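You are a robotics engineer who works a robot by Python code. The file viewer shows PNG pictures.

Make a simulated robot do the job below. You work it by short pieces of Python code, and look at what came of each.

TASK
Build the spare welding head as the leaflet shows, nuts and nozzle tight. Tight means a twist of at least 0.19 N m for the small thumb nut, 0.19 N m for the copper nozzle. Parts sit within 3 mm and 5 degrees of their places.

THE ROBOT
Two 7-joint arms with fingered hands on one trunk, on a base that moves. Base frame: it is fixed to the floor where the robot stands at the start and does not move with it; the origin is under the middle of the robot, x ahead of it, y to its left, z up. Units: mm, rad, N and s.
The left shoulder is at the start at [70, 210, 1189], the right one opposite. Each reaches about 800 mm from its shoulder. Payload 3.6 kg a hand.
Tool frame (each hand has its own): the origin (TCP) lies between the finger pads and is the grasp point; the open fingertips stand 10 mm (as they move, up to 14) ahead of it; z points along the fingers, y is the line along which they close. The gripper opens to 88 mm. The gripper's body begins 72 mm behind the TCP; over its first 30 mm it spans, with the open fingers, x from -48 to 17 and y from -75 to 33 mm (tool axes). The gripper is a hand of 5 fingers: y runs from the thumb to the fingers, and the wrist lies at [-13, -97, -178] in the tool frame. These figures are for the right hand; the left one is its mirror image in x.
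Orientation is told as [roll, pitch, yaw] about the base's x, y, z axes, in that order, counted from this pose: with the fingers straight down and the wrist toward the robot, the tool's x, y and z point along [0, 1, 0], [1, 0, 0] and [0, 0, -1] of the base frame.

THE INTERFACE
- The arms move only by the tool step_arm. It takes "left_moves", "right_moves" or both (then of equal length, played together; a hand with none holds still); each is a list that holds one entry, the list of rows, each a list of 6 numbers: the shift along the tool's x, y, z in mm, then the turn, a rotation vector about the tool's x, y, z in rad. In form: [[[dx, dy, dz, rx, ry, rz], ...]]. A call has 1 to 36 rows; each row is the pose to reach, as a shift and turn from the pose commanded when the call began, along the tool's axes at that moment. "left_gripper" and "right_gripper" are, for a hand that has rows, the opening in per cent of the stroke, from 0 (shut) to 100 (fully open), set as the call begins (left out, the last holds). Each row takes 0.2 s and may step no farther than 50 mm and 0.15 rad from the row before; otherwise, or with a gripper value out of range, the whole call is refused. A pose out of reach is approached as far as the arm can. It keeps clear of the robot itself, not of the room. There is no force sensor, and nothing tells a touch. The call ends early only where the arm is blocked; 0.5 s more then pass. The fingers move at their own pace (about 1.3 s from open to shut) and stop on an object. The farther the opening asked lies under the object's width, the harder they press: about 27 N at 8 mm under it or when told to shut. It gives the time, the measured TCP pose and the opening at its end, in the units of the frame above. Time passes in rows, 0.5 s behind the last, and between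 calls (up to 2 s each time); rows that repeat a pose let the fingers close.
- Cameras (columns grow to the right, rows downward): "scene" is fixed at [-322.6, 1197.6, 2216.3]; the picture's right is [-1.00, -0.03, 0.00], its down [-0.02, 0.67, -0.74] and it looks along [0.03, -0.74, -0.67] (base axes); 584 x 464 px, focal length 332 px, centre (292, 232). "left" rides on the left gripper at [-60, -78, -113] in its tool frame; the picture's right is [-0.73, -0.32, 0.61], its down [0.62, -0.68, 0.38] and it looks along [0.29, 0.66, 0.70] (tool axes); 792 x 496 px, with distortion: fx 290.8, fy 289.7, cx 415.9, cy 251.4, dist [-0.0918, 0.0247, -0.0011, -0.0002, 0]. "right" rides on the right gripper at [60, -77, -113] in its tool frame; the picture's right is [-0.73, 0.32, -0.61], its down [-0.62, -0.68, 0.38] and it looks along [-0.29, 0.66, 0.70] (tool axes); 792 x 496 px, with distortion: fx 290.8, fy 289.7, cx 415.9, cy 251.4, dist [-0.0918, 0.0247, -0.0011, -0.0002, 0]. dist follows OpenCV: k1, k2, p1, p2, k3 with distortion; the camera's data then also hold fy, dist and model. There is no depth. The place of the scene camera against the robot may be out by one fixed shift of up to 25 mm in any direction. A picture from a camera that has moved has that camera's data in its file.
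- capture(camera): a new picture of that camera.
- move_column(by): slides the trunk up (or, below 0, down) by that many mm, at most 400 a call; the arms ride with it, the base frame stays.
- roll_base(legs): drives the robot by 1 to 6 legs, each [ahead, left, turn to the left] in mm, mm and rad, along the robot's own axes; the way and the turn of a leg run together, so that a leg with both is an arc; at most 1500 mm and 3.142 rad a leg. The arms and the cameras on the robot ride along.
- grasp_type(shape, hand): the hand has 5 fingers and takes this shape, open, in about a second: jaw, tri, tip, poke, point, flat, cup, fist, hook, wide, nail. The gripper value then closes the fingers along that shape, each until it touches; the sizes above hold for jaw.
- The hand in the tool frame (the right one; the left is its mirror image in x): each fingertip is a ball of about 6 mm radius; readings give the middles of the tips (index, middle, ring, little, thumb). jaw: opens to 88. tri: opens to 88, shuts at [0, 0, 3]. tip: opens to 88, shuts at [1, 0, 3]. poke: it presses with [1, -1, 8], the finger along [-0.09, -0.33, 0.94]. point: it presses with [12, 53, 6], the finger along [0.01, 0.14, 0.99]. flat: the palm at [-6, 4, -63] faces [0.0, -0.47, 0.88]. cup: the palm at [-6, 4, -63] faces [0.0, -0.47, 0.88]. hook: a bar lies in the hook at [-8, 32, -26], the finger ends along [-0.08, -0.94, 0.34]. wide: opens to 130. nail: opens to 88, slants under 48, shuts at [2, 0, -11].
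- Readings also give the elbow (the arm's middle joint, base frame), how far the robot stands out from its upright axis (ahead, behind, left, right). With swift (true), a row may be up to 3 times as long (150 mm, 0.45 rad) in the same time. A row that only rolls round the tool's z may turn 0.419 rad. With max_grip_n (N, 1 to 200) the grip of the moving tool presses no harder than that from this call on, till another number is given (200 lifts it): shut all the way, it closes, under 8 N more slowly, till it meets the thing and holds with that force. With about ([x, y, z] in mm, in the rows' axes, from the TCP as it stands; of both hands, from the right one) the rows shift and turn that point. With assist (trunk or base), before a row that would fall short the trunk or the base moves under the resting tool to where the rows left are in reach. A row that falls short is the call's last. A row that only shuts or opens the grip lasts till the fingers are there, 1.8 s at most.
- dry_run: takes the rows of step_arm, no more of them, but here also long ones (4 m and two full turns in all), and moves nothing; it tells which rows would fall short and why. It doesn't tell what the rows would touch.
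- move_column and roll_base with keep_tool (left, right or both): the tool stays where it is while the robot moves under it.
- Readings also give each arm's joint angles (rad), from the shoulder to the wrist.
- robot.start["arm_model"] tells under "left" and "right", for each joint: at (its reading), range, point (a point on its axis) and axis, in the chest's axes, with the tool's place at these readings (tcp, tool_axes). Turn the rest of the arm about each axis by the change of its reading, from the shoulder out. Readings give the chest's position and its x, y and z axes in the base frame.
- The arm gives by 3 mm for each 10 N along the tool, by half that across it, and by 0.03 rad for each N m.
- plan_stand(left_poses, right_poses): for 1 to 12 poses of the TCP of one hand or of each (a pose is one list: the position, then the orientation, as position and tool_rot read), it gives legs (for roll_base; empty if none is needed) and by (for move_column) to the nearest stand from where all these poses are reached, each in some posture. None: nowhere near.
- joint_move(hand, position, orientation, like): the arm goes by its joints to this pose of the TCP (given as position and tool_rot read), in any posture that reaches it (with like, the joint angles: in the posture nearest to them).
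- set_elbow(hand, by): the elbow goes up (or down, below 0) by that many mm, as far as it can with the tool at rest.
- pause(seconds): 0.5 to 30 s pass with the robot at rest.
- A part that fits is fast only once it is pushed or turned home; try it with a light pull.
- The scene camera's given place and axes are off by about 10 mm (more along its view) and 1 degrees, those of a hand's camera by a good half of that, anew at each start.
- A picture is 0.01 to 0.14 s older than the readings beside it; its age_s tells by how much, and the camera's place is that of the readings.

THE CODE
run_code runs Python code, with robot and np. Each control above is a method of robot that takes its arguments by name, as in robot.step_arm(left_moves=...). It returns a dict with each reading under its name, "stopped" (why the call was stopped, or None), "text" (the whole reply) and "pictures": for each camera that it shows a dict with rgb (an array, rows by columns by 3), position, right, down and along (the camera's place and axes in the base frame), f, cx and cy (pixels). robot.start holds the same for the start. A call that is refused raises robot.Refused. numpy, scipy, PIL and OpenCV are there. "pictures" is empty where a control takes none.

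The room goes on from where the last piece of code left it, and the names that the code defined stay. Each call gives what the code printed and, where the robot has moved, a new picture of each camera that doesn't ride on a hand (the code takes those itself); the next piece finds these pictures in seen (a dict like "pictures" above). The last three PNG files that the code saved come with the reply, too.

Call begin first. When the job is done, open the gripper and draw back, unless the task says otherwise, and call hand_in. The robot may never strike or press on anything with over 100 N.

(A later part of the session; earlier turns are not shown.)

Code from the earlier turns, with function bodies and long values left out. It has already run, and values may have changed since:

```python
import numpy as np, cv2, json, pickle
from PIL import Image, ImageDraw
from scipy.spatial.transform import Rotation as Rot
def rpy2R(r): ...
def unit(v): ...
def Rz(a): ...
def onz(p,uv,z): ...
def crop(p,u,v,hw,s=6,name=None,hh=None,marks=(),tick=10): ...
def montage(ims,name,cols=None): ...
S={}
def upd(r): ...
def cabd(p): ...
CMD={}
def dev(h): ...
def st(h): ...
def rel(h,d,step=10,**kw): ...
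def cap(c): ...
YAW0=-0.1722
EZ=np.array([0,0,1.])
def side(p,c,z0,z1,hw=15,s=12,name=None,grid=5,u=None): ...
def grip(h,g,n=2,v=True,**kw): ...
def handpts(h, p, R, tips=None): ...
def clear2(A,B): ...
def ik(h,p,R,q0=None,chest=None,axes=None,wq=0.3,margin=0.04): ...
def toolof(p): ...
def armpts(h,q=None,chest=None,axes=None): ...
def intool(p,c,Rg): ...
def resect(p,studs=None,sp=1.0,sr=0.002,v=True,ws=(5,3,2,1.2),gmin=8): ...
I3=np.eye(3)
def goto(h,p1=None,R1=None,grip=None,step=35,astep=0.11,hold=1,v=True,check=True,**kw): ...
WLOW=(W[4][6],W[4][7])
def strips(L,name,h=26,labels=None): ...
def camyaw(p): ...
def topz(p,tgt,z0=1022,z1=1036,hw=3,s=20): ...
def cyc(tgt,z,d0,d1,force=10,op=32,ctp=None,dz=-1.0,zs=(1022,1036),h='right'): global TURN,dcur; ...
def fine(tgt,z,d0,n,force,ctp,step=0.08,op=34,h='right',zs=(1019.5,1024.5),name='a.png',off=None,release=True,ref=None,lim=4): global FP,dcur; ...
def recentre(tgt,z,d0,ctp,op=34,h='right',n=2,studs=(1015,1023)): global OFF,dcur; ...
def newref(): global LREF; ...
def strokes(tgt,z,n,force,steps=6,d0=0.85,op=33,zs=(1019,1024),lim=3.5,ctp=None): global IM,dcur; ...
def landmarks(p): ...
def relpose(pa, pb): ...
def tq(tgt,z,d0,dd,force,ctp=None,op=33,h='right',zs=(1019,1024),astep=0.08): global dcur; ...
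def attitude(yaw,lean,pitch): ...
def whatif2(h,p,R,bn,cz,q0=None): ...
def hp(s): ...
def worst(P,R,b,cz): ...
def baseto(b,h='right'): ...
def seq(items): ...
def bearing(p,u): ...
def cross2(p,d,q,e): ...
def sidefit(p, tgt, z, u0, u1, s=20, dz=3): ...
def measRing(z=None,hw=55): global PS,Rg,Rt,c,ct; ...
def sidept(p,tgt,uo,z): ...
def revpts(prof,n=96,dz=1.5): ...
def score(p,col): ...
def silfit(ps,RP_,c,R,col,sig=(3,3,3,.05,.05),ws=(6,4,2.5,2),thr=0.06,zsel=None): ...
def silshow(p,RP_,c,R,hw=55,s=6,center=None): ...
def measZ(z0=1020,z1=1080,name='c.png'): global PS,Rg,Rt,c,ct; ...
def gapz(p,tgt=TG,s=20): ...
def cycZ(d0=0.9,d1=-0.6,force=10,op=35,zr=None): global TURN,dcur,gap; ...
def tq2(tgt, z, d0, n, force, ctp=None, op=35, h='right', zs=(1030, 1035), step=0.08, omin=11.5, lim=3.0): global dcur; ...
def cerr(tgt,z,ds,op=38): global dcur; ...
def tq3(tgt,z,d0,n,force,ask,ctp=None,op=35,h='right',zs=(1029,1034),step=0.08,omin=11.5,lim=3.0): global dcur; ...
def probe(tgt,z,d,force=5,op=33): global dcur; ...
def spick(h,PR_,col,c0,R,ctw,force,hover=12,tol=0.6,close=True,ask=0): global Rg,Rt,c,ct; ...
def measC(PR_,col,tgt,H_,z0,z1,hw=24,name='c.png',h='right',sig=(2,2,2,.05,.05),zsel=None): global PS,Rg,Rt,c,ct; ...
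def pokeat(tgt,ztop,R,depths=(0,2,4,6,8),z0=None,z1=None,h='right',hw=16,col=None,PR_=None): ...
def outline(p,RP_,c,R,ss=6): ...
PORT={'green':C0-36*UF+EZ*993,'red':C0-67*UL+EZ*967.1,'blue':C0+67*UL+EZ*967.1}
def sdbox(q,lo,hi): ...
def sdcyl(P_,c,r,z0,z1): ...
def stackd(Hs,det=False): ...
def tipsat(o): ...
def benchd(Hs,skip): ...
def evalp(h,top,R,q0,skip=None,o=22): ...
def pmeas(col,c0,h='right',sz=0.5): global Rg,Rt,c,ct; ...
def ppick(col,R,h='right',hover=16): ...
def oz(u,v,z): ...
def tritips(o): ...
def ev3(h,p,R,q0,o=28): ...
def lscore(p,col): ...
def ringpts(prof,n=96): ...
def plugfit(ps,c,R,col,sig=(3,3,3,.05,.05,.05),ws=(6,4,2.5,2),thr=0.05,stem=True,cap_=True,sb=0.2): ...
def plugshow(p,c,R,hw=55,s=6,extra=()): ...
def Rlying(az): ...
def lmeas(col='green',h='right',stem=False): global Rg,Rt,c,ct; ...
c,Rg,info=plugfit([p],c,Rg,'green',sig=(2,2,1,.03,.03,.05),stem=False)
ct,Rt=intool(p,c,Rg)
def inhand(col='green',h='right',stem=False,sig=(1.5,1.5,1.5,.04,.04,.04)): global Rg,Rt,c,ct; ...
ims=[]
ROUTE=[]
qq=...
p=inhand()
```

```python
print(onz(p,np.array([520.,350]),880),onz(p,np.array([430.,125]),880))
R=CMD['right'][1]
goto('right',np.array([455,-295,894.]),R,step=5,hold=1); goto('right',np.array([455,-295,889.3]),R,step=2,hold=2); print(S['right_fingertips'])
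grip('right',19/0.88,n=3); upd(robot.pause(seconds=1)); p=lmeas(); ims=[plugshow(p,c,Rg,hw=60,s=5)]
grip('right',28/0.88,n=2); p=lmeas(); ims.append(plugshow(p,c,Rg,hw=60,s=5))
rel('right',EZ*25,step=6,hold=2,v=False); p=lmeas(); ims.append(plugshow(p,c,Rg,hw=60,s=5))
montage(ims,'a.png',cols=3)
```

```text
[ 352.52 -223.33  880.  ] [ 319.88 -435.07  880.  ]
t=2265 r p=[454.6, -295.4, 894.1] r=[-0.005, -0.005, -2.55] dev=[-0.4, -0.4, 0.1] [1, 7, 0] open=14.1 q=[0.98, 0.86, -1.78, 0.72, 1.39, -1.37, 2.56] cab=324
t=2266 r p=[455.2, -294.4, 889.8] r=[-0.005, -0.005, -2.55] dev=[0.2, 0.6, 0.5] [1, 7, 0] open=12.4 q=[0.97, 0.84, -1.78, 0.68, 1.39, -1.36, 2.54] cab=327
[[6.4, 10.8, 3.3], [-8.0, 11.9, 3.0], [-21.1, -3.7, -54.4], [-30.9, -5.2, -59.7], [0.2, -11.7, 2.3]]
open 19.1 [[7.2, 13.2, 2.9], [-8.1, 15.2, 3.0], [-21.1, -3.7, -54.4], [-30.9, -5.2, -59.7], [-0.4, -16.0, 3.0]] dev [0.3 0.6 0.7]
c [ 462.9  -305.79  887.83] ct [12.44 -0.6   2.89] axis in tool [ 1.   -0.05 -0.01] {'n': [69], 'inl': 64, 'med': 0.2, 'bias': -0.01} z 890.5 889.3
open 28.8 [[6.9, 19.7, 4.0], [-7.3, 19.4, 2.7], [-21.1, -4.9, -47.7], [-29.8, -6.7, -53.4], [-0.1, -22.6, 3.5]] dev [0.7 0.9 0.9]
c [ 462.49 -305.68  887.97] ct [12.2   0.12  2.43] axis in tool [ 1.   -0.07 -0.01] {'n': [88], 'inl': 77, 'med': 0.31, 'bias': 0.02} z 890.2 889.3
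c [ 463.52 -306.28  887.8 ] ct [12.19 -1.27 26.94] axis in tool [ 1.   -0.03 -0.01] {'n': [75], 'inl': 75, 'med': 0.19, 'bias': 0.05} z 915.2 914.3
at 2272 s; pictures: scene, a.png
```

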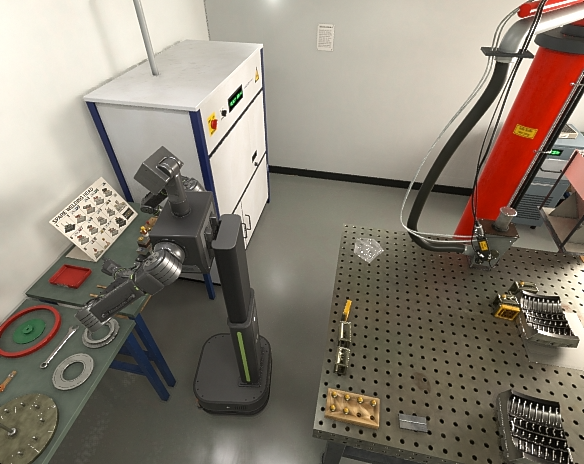

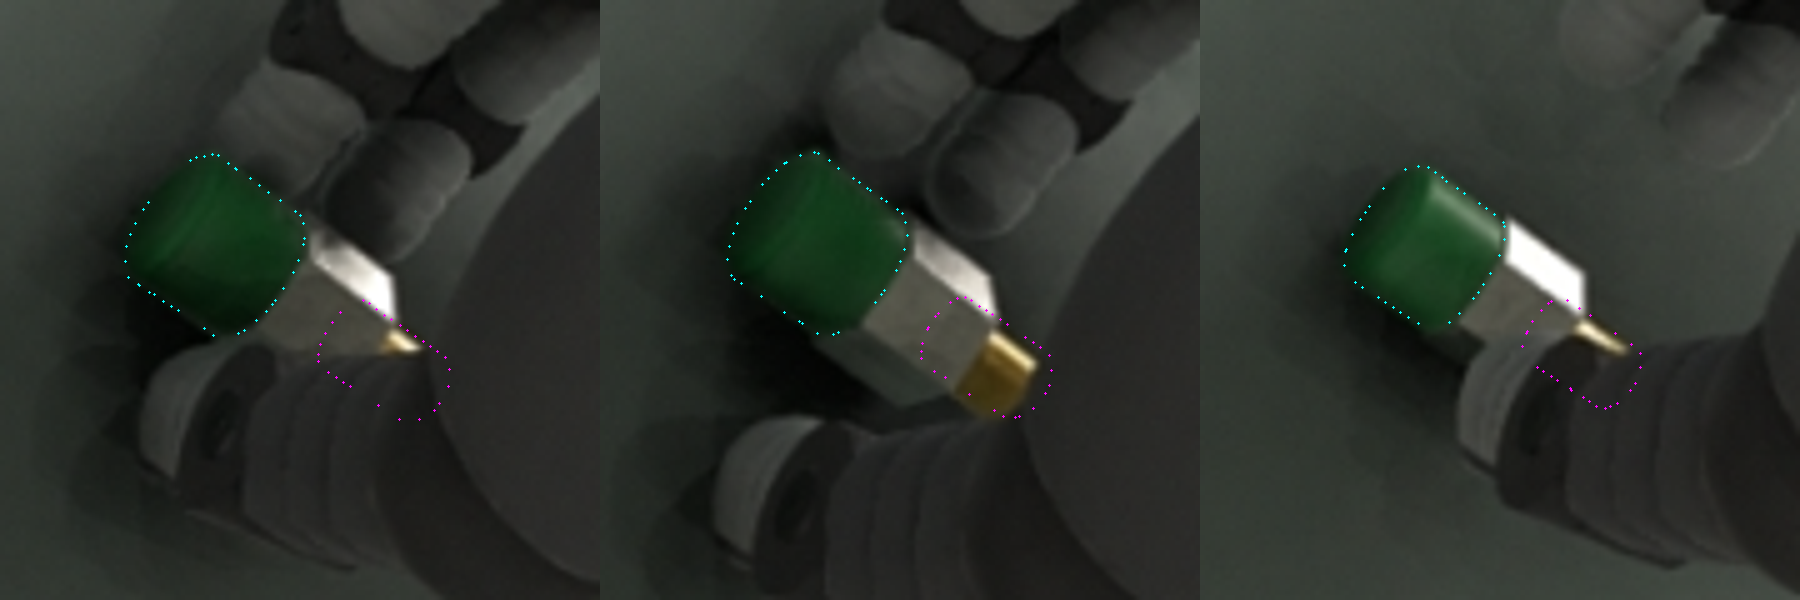

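```python
cG,RG_=c.copy(),Rg.copy(); azG=np.arctan2(Rg[1,2],Rg[0,2]); print(cG,azG)
for loc,yw in (((460,-312,930),-2.1),((465,-315,930),-1.7),((470,-312,930),-1.2),((465,-305,930),-0.6),((460,-300,930),-0.1),((456,-296,930),0.3),((456,-296,930),azG+np.pi/2)):
    goto('right',np.array(loc,float),rpy2R([0,0,yw]),step=15,astep=0.11,hold=0)
    A=armpts('right',np.array(S['right_joint angles'])); print('  arm-stack',round(stackd(A)),'cab',round(min(cabd(a)-r for a,r in zip(*A))))
goto('right',None,None,hold=2,v=False)
p=cap('right'); c,Rg,info=plugfit([p],cG,Rlying(azG),'green',sig=(3,3,.7,.005,.005,.08)); print(c,Rg[:,2],info,intool(p,c,Rg)[0])
montage([plugshow(p,c,Rg,hw=60,s=5.6)],'a.png')
```

```text
[ 463.52 -306.28  887.8 ] -0.9494486616394165
t=2273 r p=[459.1, -312.3, 930.7] r=[-0.009, -0.004, -2.098] dev=[-0.9, -0.3, 0.7] [1, 10, 2] open=26.9 q=[1.19, 1.06, -2.03, 1.13, 1.19, -1.23, 2.44] cab=277
  arm-stack 67 cab 208
t=2274 r p=[464.0, -314.3, 931.0] r=[-0.011, -0.001, -1.702] dev=[-1.0, 0.7, 1.0] [0, 11, -2] open=26.9 q=[1.24, 1.15, -2.1, 1.3, 0.95, -1.06, 2.31] cab=260
  arm-stack 67 cab 190
t=2276 r p=[468.5, -312.1, 931.2] r=[-0.014, 0.004, -1.199] dev=[-1.5, -0.1, 1.2] [-1, 14, 1] open=26.9 q=[1.23, 1.26, -2.13, 1.43, 0.64, -0.82, 2.1] cab=238
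  arm-stack 88 cab 170
t=2278 r p=[464.0, -305.1, 930.2] r=[-0.006, 0.007, -0.606] dev=[-1.0, -0.1, 0.2] [-1, 9, -6] open=26.9 q=[1.2, 1.38, -2.13, 1.45, 0.32, -0.4, 1.83] cab=221
  arm-stack 122 cab 151
t=2280 r p=[459.0, -300.5, 930.5] r=[-0.001, 0.007, -0.1] dev=[-1.0, -0.5, 0.5] [0, 7, 0] open=26.9 q=[1.04, 1.41, -1.99, 1.32, 0.04, 0.04, 1.67] cab=218
  arm-stack 147 cab 132
t=2281 r p=[454.9, -295.3, 930.7] r=[0.001, 0.009, 0.302] dev=[-1.1, 0.7, 0.7] [-2, 9, 2] open=26.9 q=[0.94, 1.37, -1.88, 1.14, -0.03, 0.41, 1.41] cab=224
  arm-stack 163 cab 100
t=2282 r p=[455.3, -296.3, 929.8] r=[0.003, 0.007, 0.623] dev=[-0.7, -0.3, -0.2] [-2, 7, 2] open=26.9 q=[0.92, 1.28, -1.86, 0.92, -0.11, 0.74, 1.24] cab=235
  arm-stack 172 cab 78
[ 461.08 -306.92  887.68] [ 0.58 -0.82  0.  ] {'n': [35, 28], 'inl': 59, 'med': 0.22, 'bias': -0.23} [-12.14   1.34  44.13]
at 2283 s; pictures: scene, a.png
```

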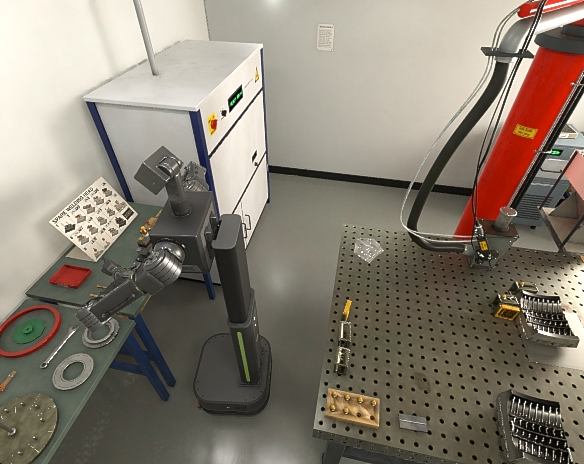

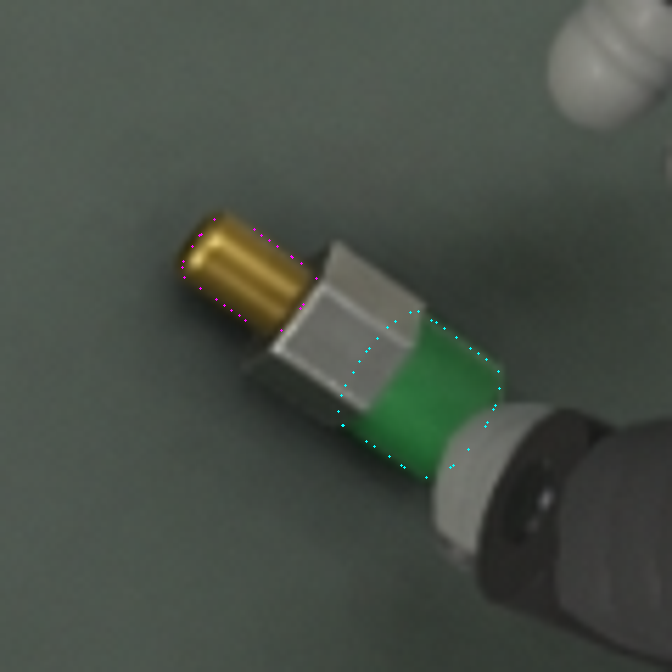

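```python
STP=ringpts([(3.5,-35.0)]+[(4,z) for z in np.linspace(-34.5,-23,12)])
ctw=np.array([-12,-1.4,3.2])
rel('right',-EZ*15,step=8,hold=2,v=False); p=lmeas(stem=True); t,Rr=toolof(p); e=Rr@(ct-ctw)
rel('right',np.r_[e[:2],0]-EZ*(CMD['right'][0][2]-903),step=8,hold=2,v=False); p=lmeas(stem=True); e=Rr@(ct-ctw)
rel('right',np.r_[e[:2]*0.8,-9],step=4,hold=2,v=False); p=lmeas(stem=True); print(S['right_fingertips'])
for k in range(3):
    e=Rr@(ct-ctw); rel('right',np.r_[e[:2]*0.5,-1.5],step=4,hold=1,v=False); p=lmeas(stem=True); print(np.array(S['right_fingertips'])[[0,1,4]].tolist(),dev('right')[0])
print(st('right'))
montage([plugshow(p,c,Rg,hw=60,s=5.6)],'a.png')
```

```text
c [ 462.31 -306.63  887.03] ct [-13.27  -0.14  28.75] axis in tool [-1.  0. -0.] {'n': [34, 36], 'inl': 67, 'med': 0.26, 'bias': -0.48} z 916.0 915.0
c [ 462.06 -306.37  886.81] ct [-12.23  -1.11  16.73] axis in tool [-1.    0.01 -0.  ] {'n': [34, 38], 'inl': 67, 'med': 0.17, 'bias': -0.51} z 903.4 903.0
c [ 462.73 -306.59  886.76] ct [-11.39  -0.76   7.69] axis in tool [-1.    0.01 -0.01] {'n': [55, 37], 'inl': 86, 'med': 0.23, 'bias': -0.5} z 895.1 894.0
[[8.1, 19.6, 4.7], [-7.3, 19.4, 2.7], [-21.1, -4.9, -47.7], [-30.3, -6.8, -52.4], [1.1, -20.6, 3.2]]
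c [ 462.14 -307.4   886.02] ct [-11.7   -1.19   6.39] axis in tool [-1.    0.01 -0.  ] {'n': [60, 39], 'inl': 86, 'med': 0.25, 'bias': -0.56} z 892.9 892.5
[[8.1, 19.6, 4.7], [-7.3, 19.4, 2.7], [1.1, -20.6, 3.2]] [0.18 0.61 0.4 ]
c [ 461.62 -306.71  886.66] ct [-11.59  -1.16   5.33] axis in tool [-1.    0.01 -0.  ] {'n': [55, 39], 'inl': 87, 'med': 0.29, 'bias': -0.47} z 891.9 891.0
[[8.1, 19.6, 4.7], [-7.3, 19.4, 2.7], [1.1, -20.6, 3.2]] [1.2  0.63 0.9 ]
c [ 461.88 -307.16  885.87] ct [-11.92  -1.81   3.35] axis in tool [-1.    0.01 -0.01] {'n': [46, 39], 'inl': 80, 'med': 0.33, 'bias': -0.57} z 890.3 889.5
[[8.1, 19.6, 4.7], [-7.3, 19.4, 2.7], [1.1, -20.6, 3.2]] [0.03 0.49 0.8 ]
t=2287 r p=[457.8, -295.0, 890.3] r=[0.004, 0.007, 0.62] dev=[0.0, 0.5, 0.8] [-1, 8, -1] open=26.9 q=[0.78, 1.12, -1.8, 0.68, 0.0, 0.81, 1.15] cab=260
at 2287 s; pictures: scene, a.png
```

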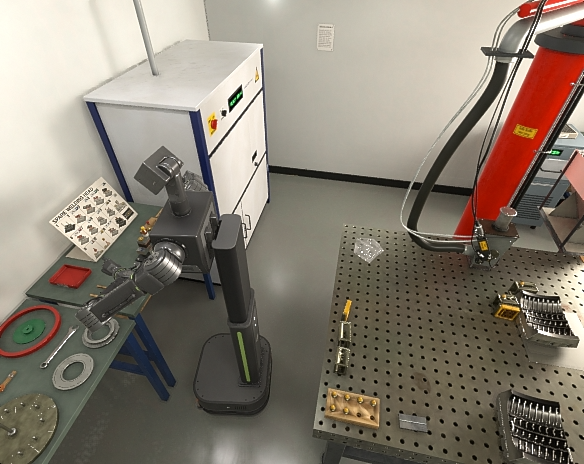

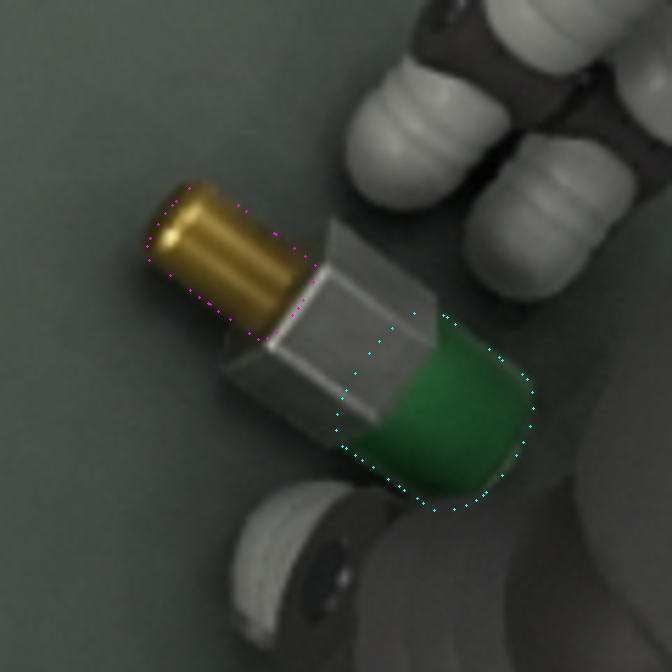

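```python
Rr=CMD['right'][1]
rel('right',Rr@np.array([0.3,-1.3,0])+EZ*0.5,step=4,hold=2,v=False); print(S['right_position'])
grip('right',8/0.88,n=3,max_grip_n=7); assert 12.5<S['right_opening']<17
ct=np.array([-11.5,0,2.8]); ims=[]
for dz in (0,5,10):
    if dz: rel('right',EZ*dz,step=4,hold=2,v=False)
    p=inhand(stem=True); ims.append(plugshow(p,c,Rg,hw=60,s=5))
montage(ims,'a.png',cols=3); print(S['right_fingertips'])
```

```text
[457.0, -294.9, 891.2]
open 12.1 [[8.9, 9.7, 3.2], [-7.0, 10.5, 2.7], [-21.7, -4.9, -53.7], [-29.4, -5.9, -58.0], [0.2, -13.3, 2.6]] dev [0.7 1.  1.1]
Traceback (most recent call last):
  File "code356", line 3, in <module>
    grip('right',8/0.88,n=3,max_grip_n=7); assert 12.5<S['right_opening']<17
                                                  ^^^^^^^^^^^^^^^^^^^^^^^^^^
AssertionError
at 2290 s; pictures: scene
```

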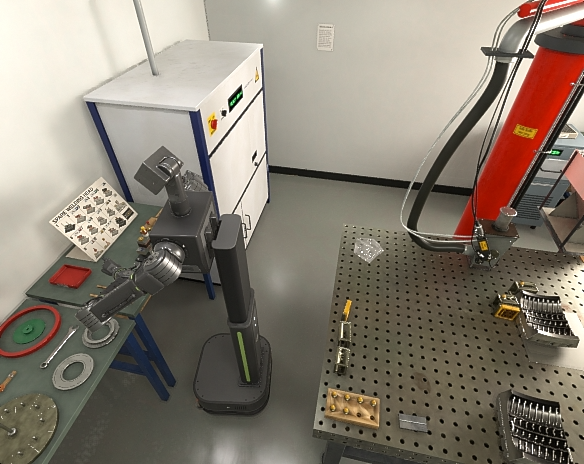

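```python
ct=np.array([-11.5,-1.5,2.8]); p=inhand(stem=True); montage([plugshow(p,c,Rg,hw=55,s=7)],'a.png')
```

```text
ct [-14.26   0.58   4.96] [-1.    0.07 -0.01] {'n': [20, 41], 'inl': 55, 'med': 0.24, 'bias': -0.37} open 12.1
at 2290 s; pictures: a.png
```

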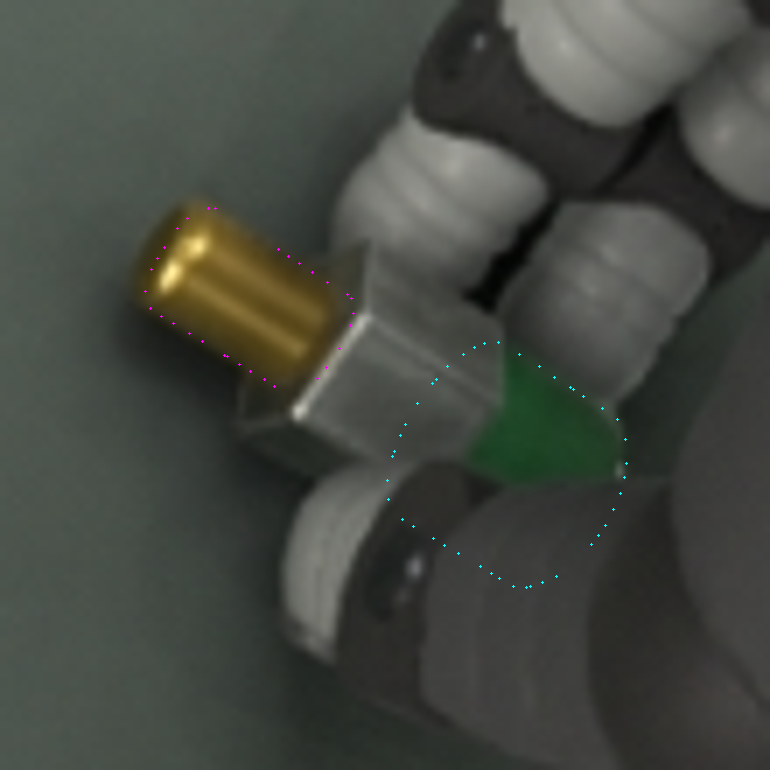

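```python
ims=[crop(p,390,305,50,s=6)]
for dz in (5,12):
    rel('right',EZ*dz,step=4,hold=2,v=False); p=cap('right'); ims.append(crop(p,390,305,50,s=6)); print(S['right_opening'],S['right_fingertips'])
montage(ims,'a.png',cols=3)
RGL=attitude(YAW0+np.pi/2,-np.pi/2,0)
qq=np.array(S['right_joint angles']); ROUTE=[]
for loc,yw,ln in (((450,-280,960),0.65,-0.4),((440,-250,1000),0.8,-0.9),((430,-200,1025),1.0,-1.25),((430,-140,1035),1.2,-1.5),((440,-66,1040),YAW0+np.pi/2,-np.pi/2),((465,-68,1035),YAW0+np.pi/2,-np.pi/2)):
    R=attitude(yw,ln,0); r=ev3('right',np.array(loc,float),R,qq,o=14); qq=np.array(r['q']); print(loc,r); ROUTE.append((np.array(loc,float),R))
```

```text
12.0 [[8.9, 9.7, 3.2], [-7.0, 10.5, 2.7], [-20.9, -4.1, -55.5], [-30.6, -5.1, -59.0], [0.2, -13.3, 2.6]]
12.0 [[8.9, 9.7, 3.2], [-7.0, 10.5, 2.7], [-20.9, -4.1, -55.5], [-30.6, -5.1, -59.0], [0.2, -13.3, 2.6]]
(450, -280, 960) {'e': 0.0, 'q': [0.74, 1.53, -1.64, 1.48, 0.38, 0.18, 0.45], 'st': (np.float64(87.4), 'silver', 2), 'blk': 118, 'arm': 153, 'leaf': 256, 'cab': 135, 'zA': 1036}
(440, -250, 1000) {'e': 0.0, 'q': [0.77, 1.62, -1.82, 1.81, 1.86, 0.56, -1.48], 'st': (np.float64(66.5), 'silver', 2), 'blk': 153, 'arm': 145, 'leaf': 293, 'cab': 128, 'zA': 1041}
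(430, -200, 1025) {'e': 0.0, 'q': [0.69, 1.58, -1.9, 1.88, 1.66, 0.96, -1.7], 'st': (np.float64(48.7), 'block', 2), 'blk': 182, 'arm': 150, 'leaf': 322, 'cab': 130, 'zA': 1027}
(430, -140, 1035) {'e': 0.0, 'q': [0.63, 1.46, -1.94, 1.84, 1.46, 1.19, -1.85], 'st': (np.float64(31.6), 'block', 0), 'blk': 205, 'arm': 144, 'leaf': 337, 'cab': 138, 'zA': 1005}
(440, -66, 1040) {'e': 0.0, 'q': [0.66, 1.38, -1.94, 1.88, 1.31, 1.14, -1.92], 'st': (np.float64(35.2), 'boss', 0), 'blk': 234, 'arm': 118, 'leaf': 343, 'cab': 147, 'zA': 998}
(465, -68, 1035) {'e': 0.0, 'q': [0.69, 1.34, -1.92, 1.82, 1.33, 1.1, -1.88], 'st': (np.float64(13.9), 'block', 0), 'blk': 214, 'arm': 94, 'leaf': 319, 'cab': 152, 'zA': 993}
at 2292 s; pictures: scene, a.png
```

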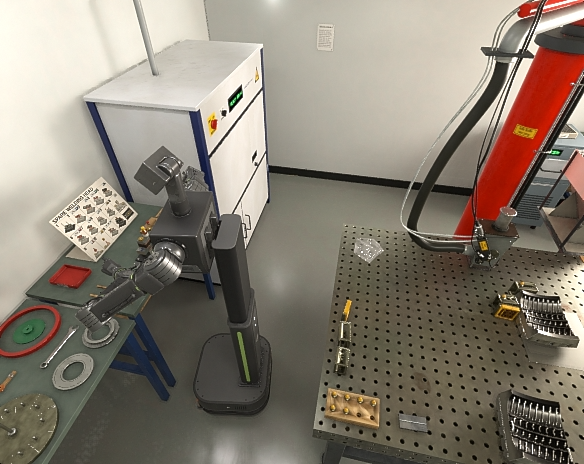

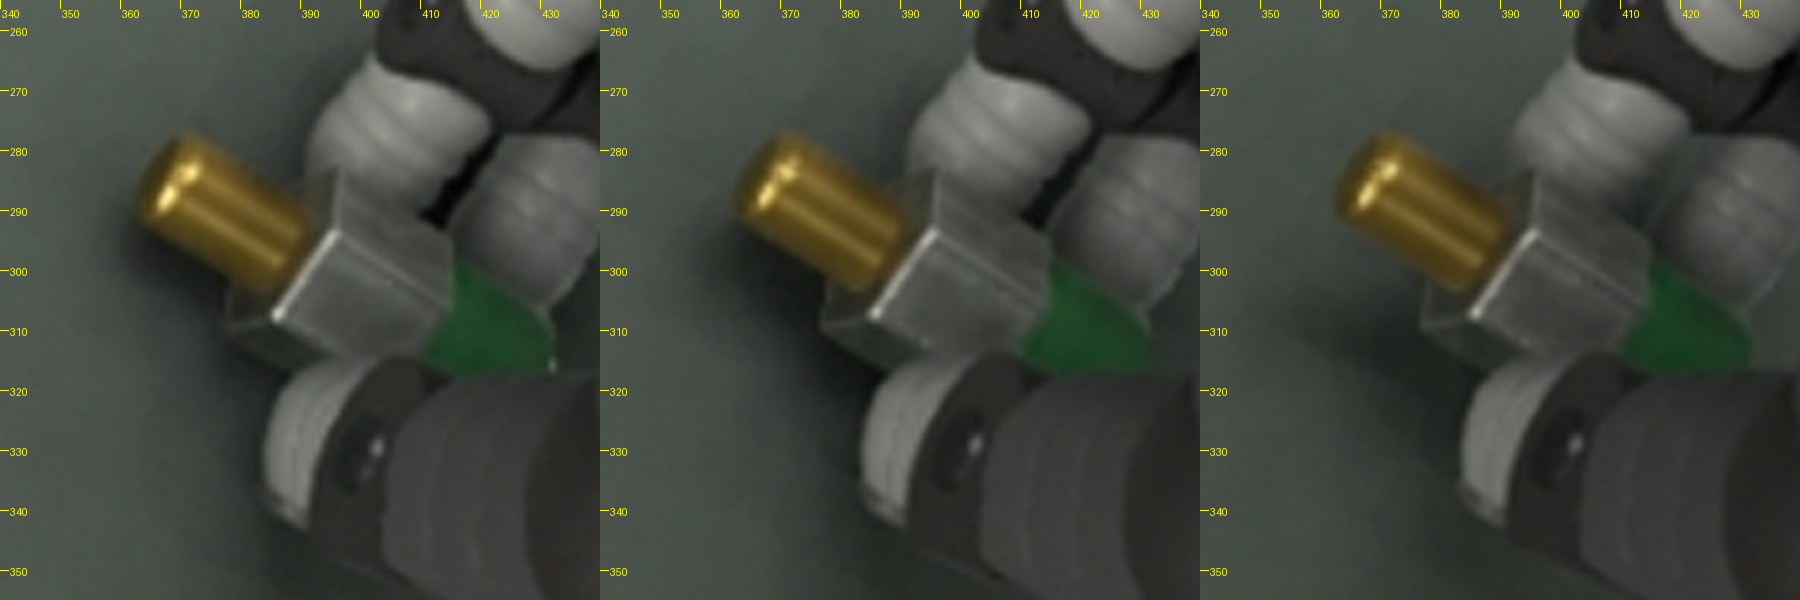

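```python
def chk(h='right'):
    A=armpts(h,np.array(S[h+'_joint angles'])); print('  arm-stack',round(stackd(A)),'cab',round(min(cabd(a)-r for a,r in zip(*A))))
rel('right',EZ*25,step=10,hold=0,v=False)
for loc,R in ROUTE[:5]:
    goto('right',loc,R,step=18,astep=0.08,hold=0); chk()
p=cap('right'); montage([Image.fromarray(p['rgb']),crop(p,390,305,50,s=5)],'a.png')
```

```text
t=2295 r p=[450.5, -278.7, 961.7] r=[-0.395, 0.004, 0.653] dev=[0.5, 1.3, 1.7] [2, 6, 3] open=12.0 q=[0.73, 1.54, -1.63, 1.49, 0.34, 0.18, 0.49] cab=204
  arm-stack 154 cab 134
t=2297 r p=[439.8, -249.6, 1000.9] r=[-0.891, 0.0, 0.802] dev=[-0.2, 0.4, 0.9] [6, 6, 2] open=12.0 q=[0.54, 1.63, -1.61, 1.82, 1.87, 0.56, -1.48] cab=199
  arm-stack 147 cab 129
t=2299 r p=[429.5, -198.3, 1025.5] r=[-1.243, -0.001, 1.001] dev=[-0.5, 1.7, 0.5] [5, 5, 1] open=12.0 q=[0.46, 1.58, -1.68, 1.89, 1.66, 0.96, -1.7] cab=201
  arm-stack 152 cab 130
t=2301 r p=[429.4, -138.3, 1035.7] r=[-1.494, -0.002, 1.202] dev=[-0.6, 1.7, 0.7] [4, 5, 2] open=12.0 q=[0.41, 1.47, -1.7, 1.86, 1.44, 1.16, -1.84] cab=208
  arm-stack 146 cab 137
t=2302 r p=[440.7, -65.8, 1040.8] r=[-1.568, -0.002, 1.4] dev=[0.7, 0.2, 0.8] [2, 2, 1] open=12.0 q=[0.43, 1.4, -1.67, 1.88, 1.28, 1.09, -1.9] cab=217
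  arm-stack 120 cab 146
at 2302 s; pictures: scene, a.png
```

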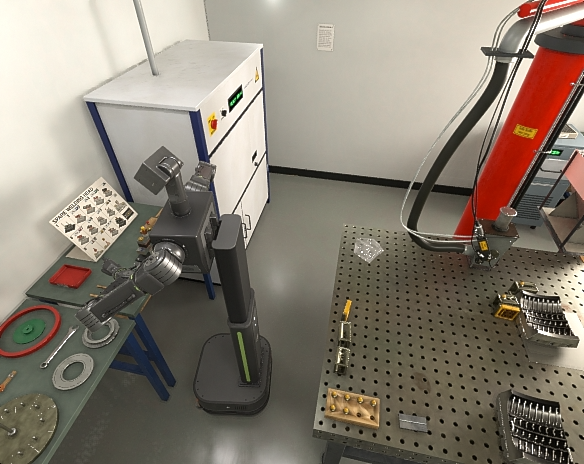

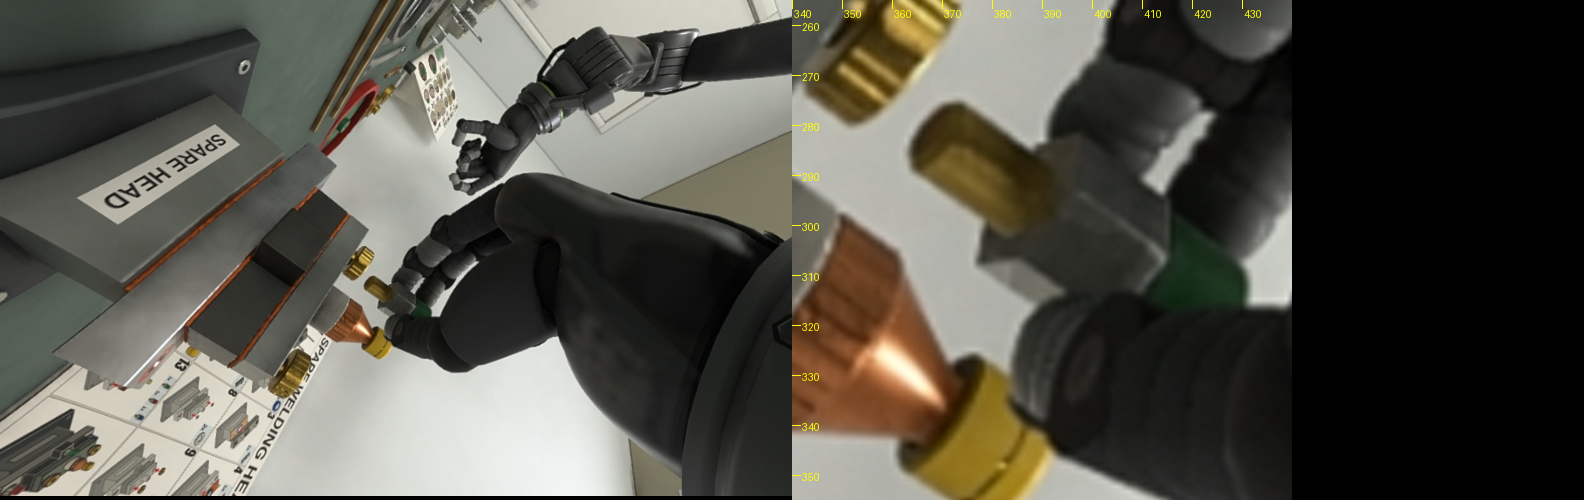

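```python
Hr=handpts('right',np.array([465,-68,1005.]),RGL,tips=tritips(14))
for dz in (50,25,0): 
    Hl=handpts('left',WLOW[0]+[0,0,dz],WLOW[1]); print(dz,round(clear2(Hl,Hr)),round(stackd(Hl)))
goto('left',WLOW[0]+[0,40,50],WLOW[1],step=25,hold=0); goto('left',WLOW[0]+[0,0,15],WLOW[1],step=20,hold=1)
pt=PORT['green']+EZ*(10+35)-RGL@np.array([-12,-1.5,3.])
print(pt); goto('right',pt+EZ*5,RGL,step=10,hold=2)
PS=[resect(cap(k),(1015,1023),v=True) for k in ('left','right')]
t,Rr=toolof(PS[1]); c,Rg,info=plugfit(PS,t+Rr@np.array([-12,-1.5,3.]),I3,'green',sig=(2,2,2,.05,.05,1e-3)); ct,Rt=intool(PS[1],c,Rg); print(c-PORT['green'],c-35*Rg[:,2]-PORT['green'],Rg[:,2],ct,info)
montage([side(PS[0],PORT['green'],985,1050,hw=24,s=10),side(PS[1],PORT['green'],985,1050,hw=24,s=10),plugshow(PS[0],c,Rg,hw=50,s=4.5),plugshow(PS[1],c,Rg,hw=50,s=4.5)],'a.png',cols=4)
Image.fromarray(PS[0]['rgb']).save('b.png')
```

```text
50 92 71
25 88 60
0 88 57
t=2304 l p=[559.8, 93.3, 1020.8] r=[-0.524, -0.69, -0.21] dev=[-0.7, -0.5, 0.0] [0, 2, -4] open=37.0 q=[0.97, 0.12, -1.9, 1.43, 2.41, 0.91, -0.76]
t=2305 l p=[559.6, 53.7, 985.3] r=[-0.524, -0.692, -0.207] dev=[-0.9, -0.1, -0.5] [-1, 0, -1] open=37.0 q=[0.89, -0.05, -1.92, 1.14, 2.33, 0.86, -0.64]
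[ 465.68  -67.17 1026.  ]
t=2306 r p=[466.3, -66.9, 1033.5] r=[-1.568, -0.003, 1.4] dev=[0.6, 0.3, 2.5] [3, 2, 1] open=10.1 q=[0.45, 1.34, -1.64, 1.81, 1.28, 1.05, -1.86] cab=220
 resect left [ 1.87 -1.92  1.34] [-5.34 -7.33 -3.13] {'n': 289, 'inl': 155, 'med': 0.41, 'bias': 0.59}
 resect right [ 0.02 -0.55 -0.21] [-4.35  0.65 -0.33] {'n': 326, 'inl': 148, 'med': 0.63, 'bias': -0.22}
[ 1.71 -0.8  50.11] [ 0.65 -3.27 15.21] [0.03 0.07 1.  ] [-13.04   0.12   4.79] {'n': [0, 23, 18, 40], 'inl': 77, 'med': 0.21, 'bias': -0.37}
at 2306 s; pictures: scene, a.png, b.png
```

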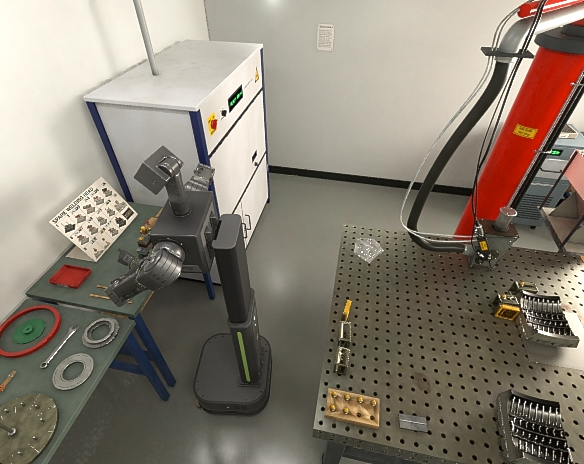

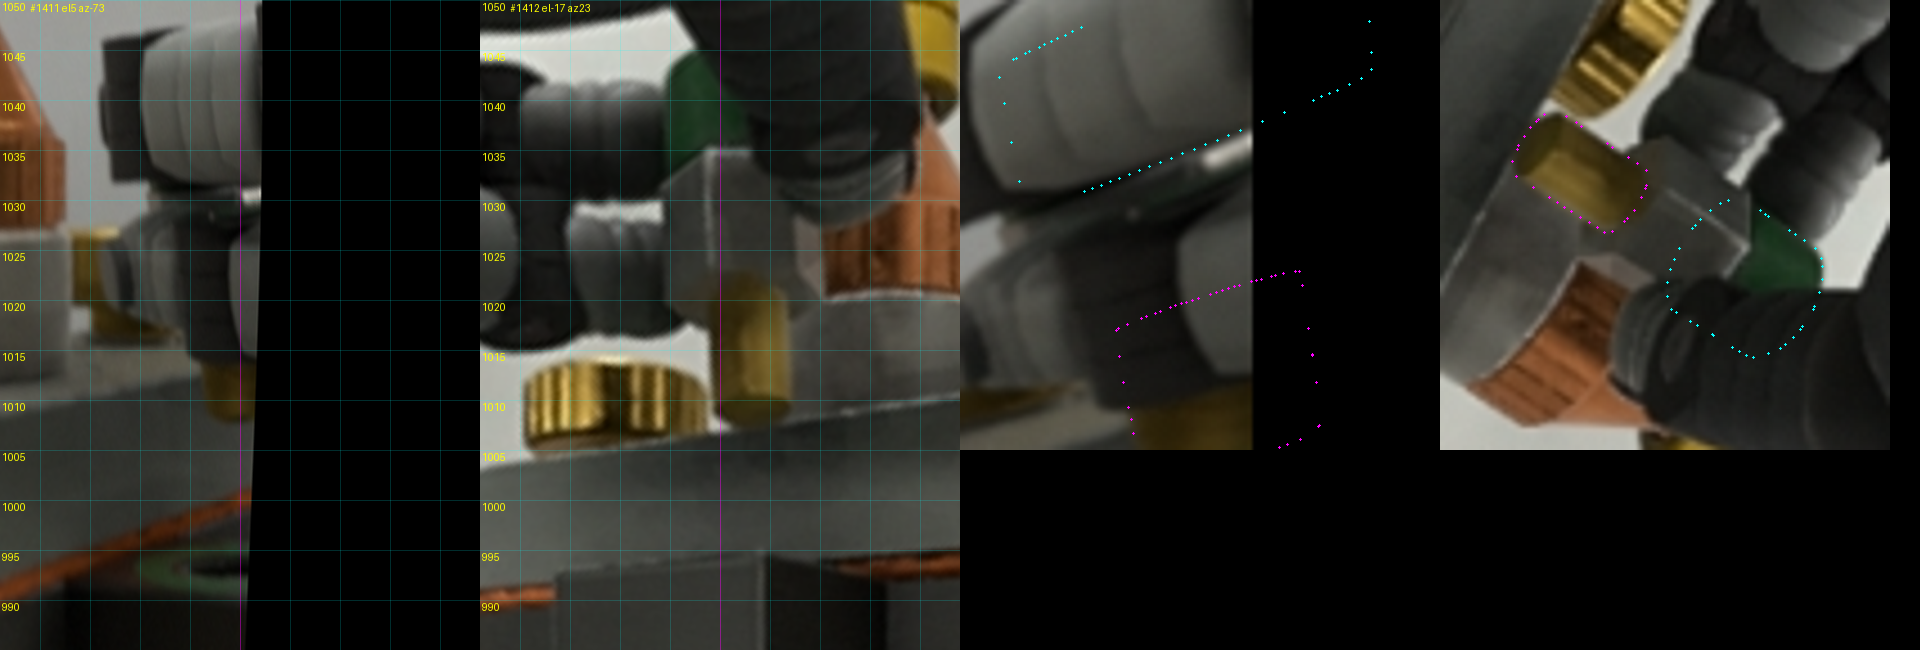

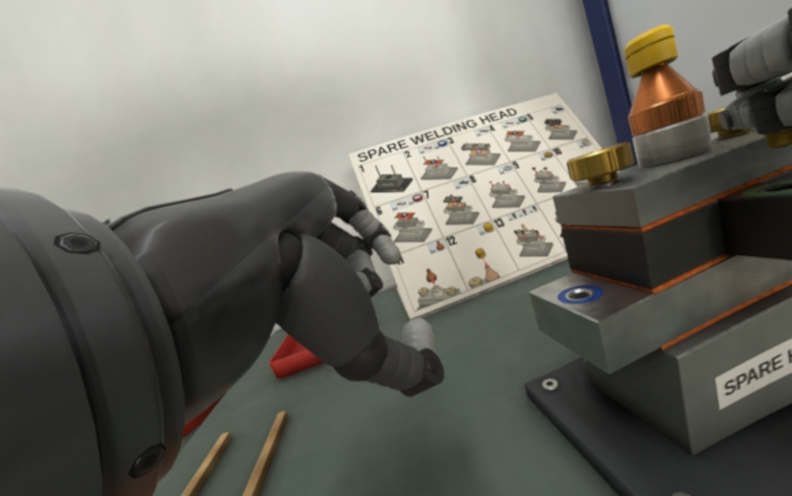

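```python
print(S['right_fingertips'])
campos=PS[0]['position'].copy(); P0_,R0_=CMD['left']; print(campos)
Hr=handpts('right',np.array([465,-68,1005.]),RGL,tips=tritips(14))
best=None
for a,dx,dy,dz in ((-0.25,0,20,-22),(-0.2,-10,15,-22),(-0.3,10,30,-22)):
    Q=Rz(a); pn=campos+Q@(P0_-campos)+[dx,dy,dz]; Rn=Q@R0_; Hl=handpts('left',pn,Rn); q,e=ik('left',pn,Rn)
    print(a,pn,round(clear2(Hl,Hr)),stackd(Hl,True),round((Hl[0][:,2]-Hl[1]).min()),round(e,1),np.round(q,2))
Q=Rz(-0.25); WG=(campos+Q@(P0_-campos)+[0,20,-22],Q@R0_)
goto('left',WG[0],WG[1],step=20,hold=1)
def pm(col,tgt,z0,z1,h='right',hw=22,sig=(2,2,2,.04,.04,1e-3),capv=True):
    global c,Rg,ct,Rt,PS
    o='left' if h=='right' else 'right'
    PS=[resect(cap(k),(1015,1023),v=False) for k in (o,h)]
    t,Rr=toolof(PS[1]); c,Rg,info=plugfit(PS,t+Rr@ct,Rr@Rt,col,sig=sig,cap_=capv); ct,Rt=intool(PS[1],c,Rg)
    print('top',c-tgt,'end',c-35*Rg[:,2]-tgt,'up',Rg[:2,2].round(3),'ct',ct,info,'o',S[h+'_opening'],'dev',dev(h)[0].round(1))
    s=620/(z1-z0); montage([side(PS[0],tgt,z0,z1,hw=hw,s=s),side(PS[1],tgt,z0,z1,hw=hw,s=s),plugshow(PS[1],c,Rg,hw=50,s=5)],'a.png',cols=3)
pm('green',PORT['green'],982,1032)
```

```text
[[8.0, 9.1, 3.0], [-7.0, 10.5, 2.7], [-20.9, -4.1, -55.5], [-30.6, -5.1, -59.0], [0.2, -13.0, 2.5]]
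[ 420.96   85.92 1031.14]
-0.25 [548.24  40.3  963.8 ] 105 (np.float64(41.9), 'silver', 0) 945 0.0 [ 0.92 -0.08 -2.01  0.98  2.01  0.64 -0.28]
-0.2 [541.36  41.75 963.8 ] 101 (np.float64(41.3), 'silver', 0) 945 0.0 [ 0.9  -0.08 -2.    1.03  2.11  0.7  -0.39]
-0.3 [554.8   44.03 963.8 ] 114 (np.float64(47.3), 'silver', 0) 945 0.0 [ 0.94 -0.08 -2.04  0.94  1.91  0.61 -0.15]
t=2307 l p=[547.3, 40.2, 963.1] r=[-0.521, -0.69, -0.461] dev=[-0.9, -0.1, -0.7] [2, 1, -3] open=37.0 q=[0.82, -0.04, -1.82, 1.0, 1.88, 0.54, -0.37]
top [ 2.57  0.63 50.58] end [ 0.03 -2.02 15.77] up [0.07 0.08] ct [-12.44   1.26   6.34] {'n': [13, 29, 18, 31], 'inl': 74, 'med': 0.31, 'bias': -0.5} o 11.2 dev [0.6 0.4 2.7]
at 2307 s; pictures: scene, a.png
```

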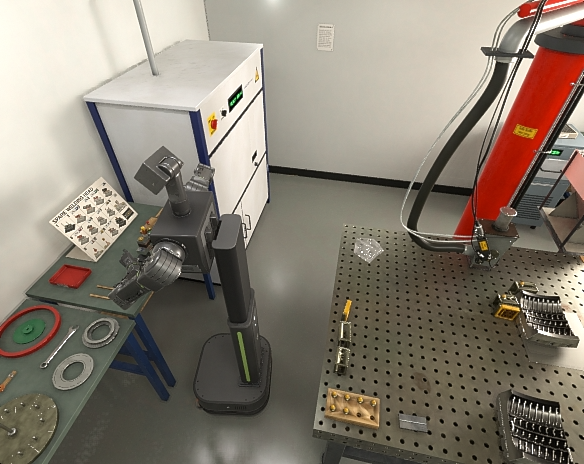

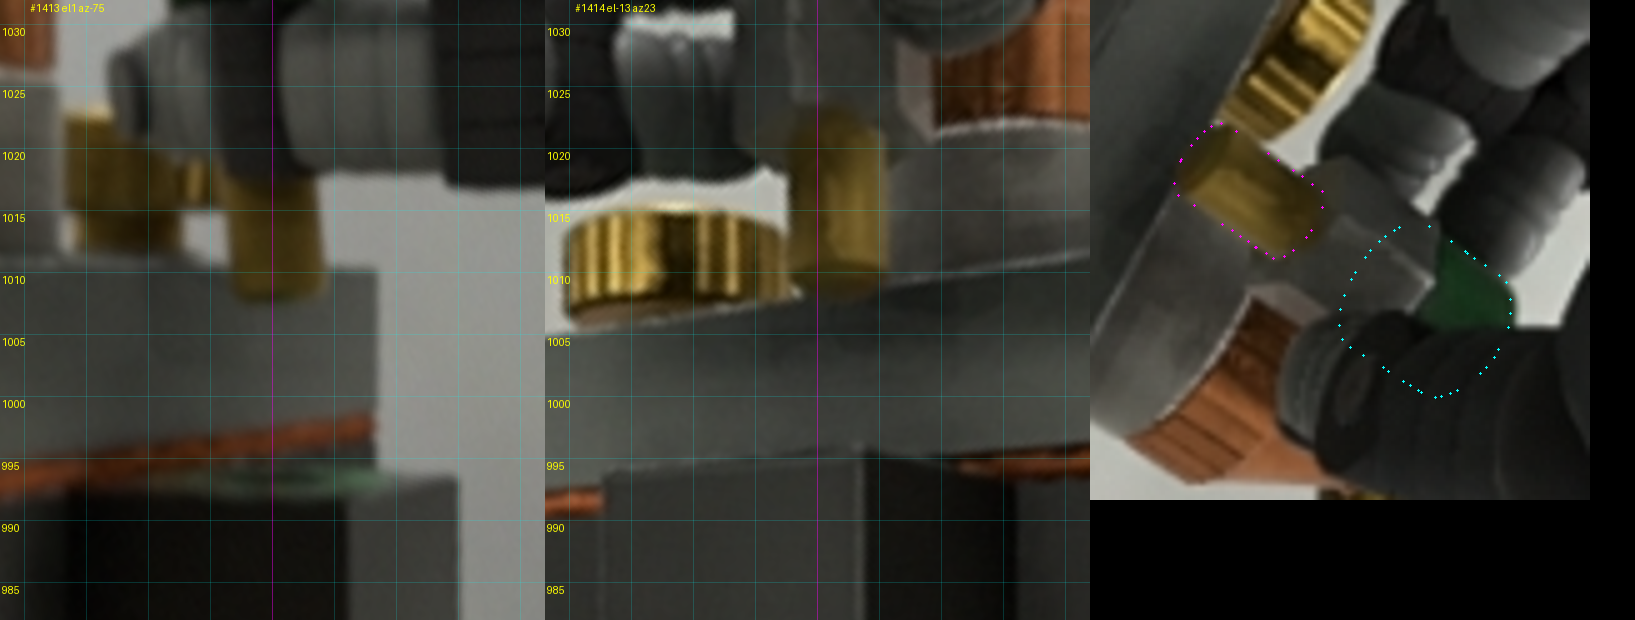

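```python
def psteer(end_now,end_want,up=None,h='right',step=4,hold=2,gain=1.0):
    P0,Rc=CMD[h]; dR=I3
    if up is not None:
        u=unit(np.r_[up[:2],1.]); dR=Rot.from_rotvec(np.cross(u,EZ)).as_matrix()
    goto(h,end_now+(end_want-end_now)*gain+dR@(P0-end_now),dR@Rc,step=step,astep=0.03,hold=hold,v=False)
G_=PORT['green']
psteer(G_+[-0.1,-2.05,15.2],G_+[0,0,4.5],up=np.array([0.074,0.031]))
pm('green',G_,982,1022)
```

```text
top [-0.34  1.77 38.21] end [-0.76  0.1   3.25] up [0.01 0.05] ct [-11.35   0.72   5.78] {'n': [2, 36, 3, 23], 'inl': 58, 'med': 0.19, 'bias': -0.2} o 11.2 dev [-0.6 -0.7  1.1]
at 2308 s; pictures: scene
```

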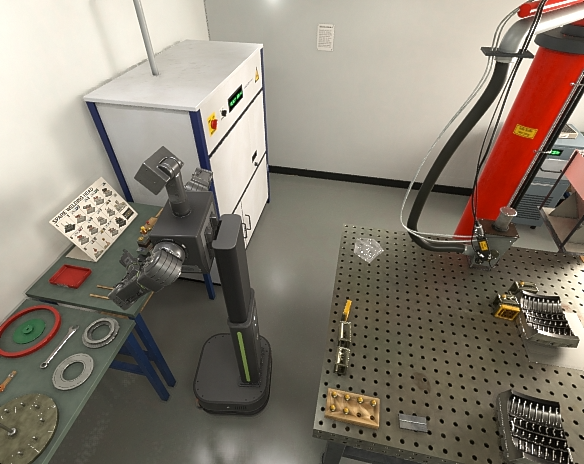

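```python
def pm(col,tgt,z0,z1,h='right',hw=20,sig=(2,2,2,.04,.04,1e-3),capv=True,fit=True):
    global c,Rg,ct,Rt,PS
    o='left' if h=='right' else 'right'
    PS=[resect(cap(k),(1015,1023),v=False) for k in (o,h)]
    if fit:
        t,Rr=toolof(PS[1]); c,Rg,info=plugfit(PS,t+Rr@ct,Rr@Rt,col,sig=sig,cap_=capv); ct,Rt=intool(PS[1],c,Rg)
        print('top',c-tgt,'end',c-35*Rg[:,2]-tgt,'up',Rg[:2,2].round(3),'ct',ct,info)
    print('tool',toolof(PS[1])[0]-tgt,'o',S[h+'_opening'],'dev',dev(h)[0].round(1),np.array(S[h+'_fingertips'])[[0,1,4]].tolist())
    pshow(tgt,z0,z1,hw)
def pshow(tgt,z0,z1,hw=20,name='a.png'):
    s=min(15,700/(z1-z0)); montage([side(PS[0],tgt,z0,z1,hw=hw,s=s),side(PS[1],tgt,z0,z1,hw=hw,s=s),plugshow(PS[1],c,Rg,hw=50,s=5)],name,cols=3)
pshow(G_,982,1022)
```

```text
at 2308 s; pictures: a.png
```

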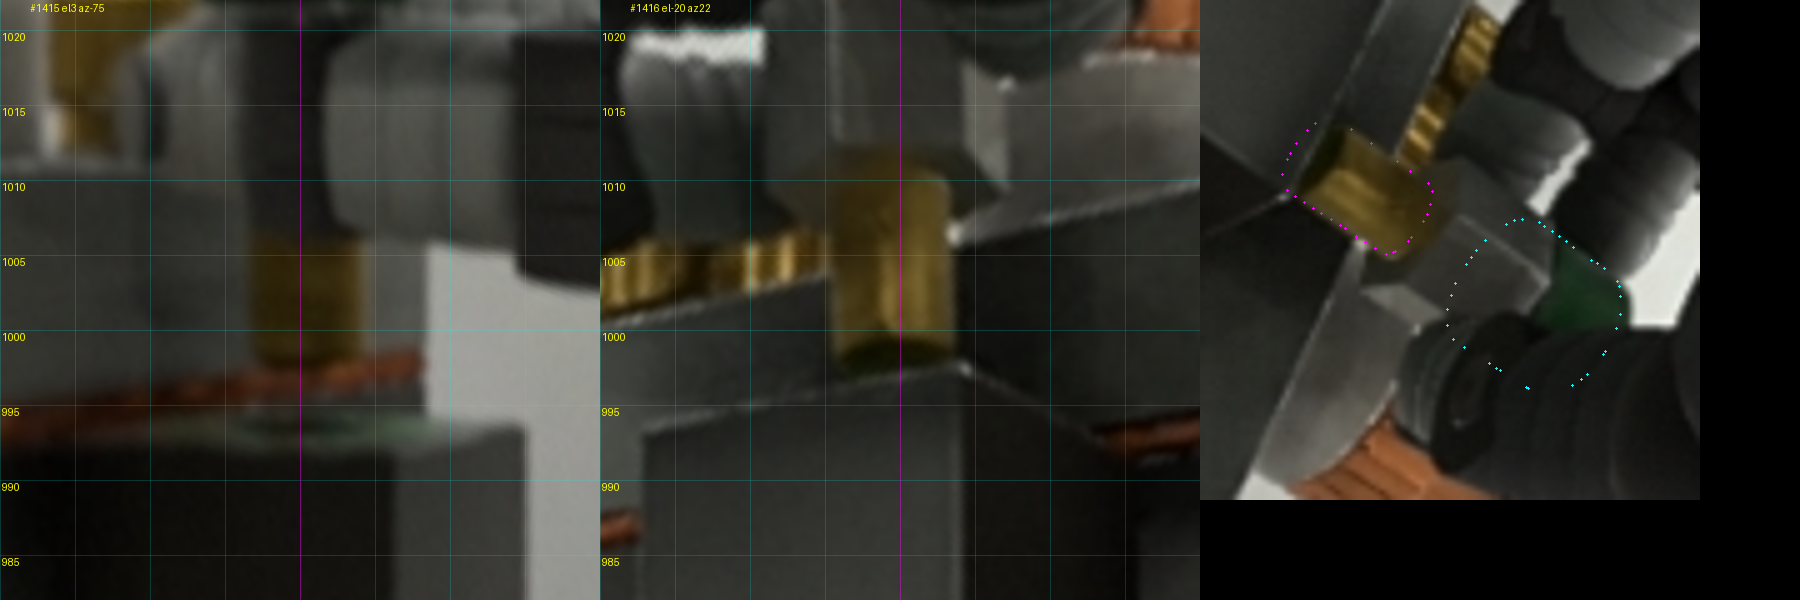

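```python
rel('right',np.array([0.6,-0.15,-3.3]),step=2,hold=2,v=False)
pm('green',G_,982,1022,fit=False)
```

```text
tool [-6.8   2.   21.15] o 11.2 dev [ 0.3 -0.4 -0.1] [[7.7, 9.1, 3.5], [-7.0, 10.5, 2.7], [1.3, -12.5, 1.4]]
at 2309 s; pictures: scene, a.png
```

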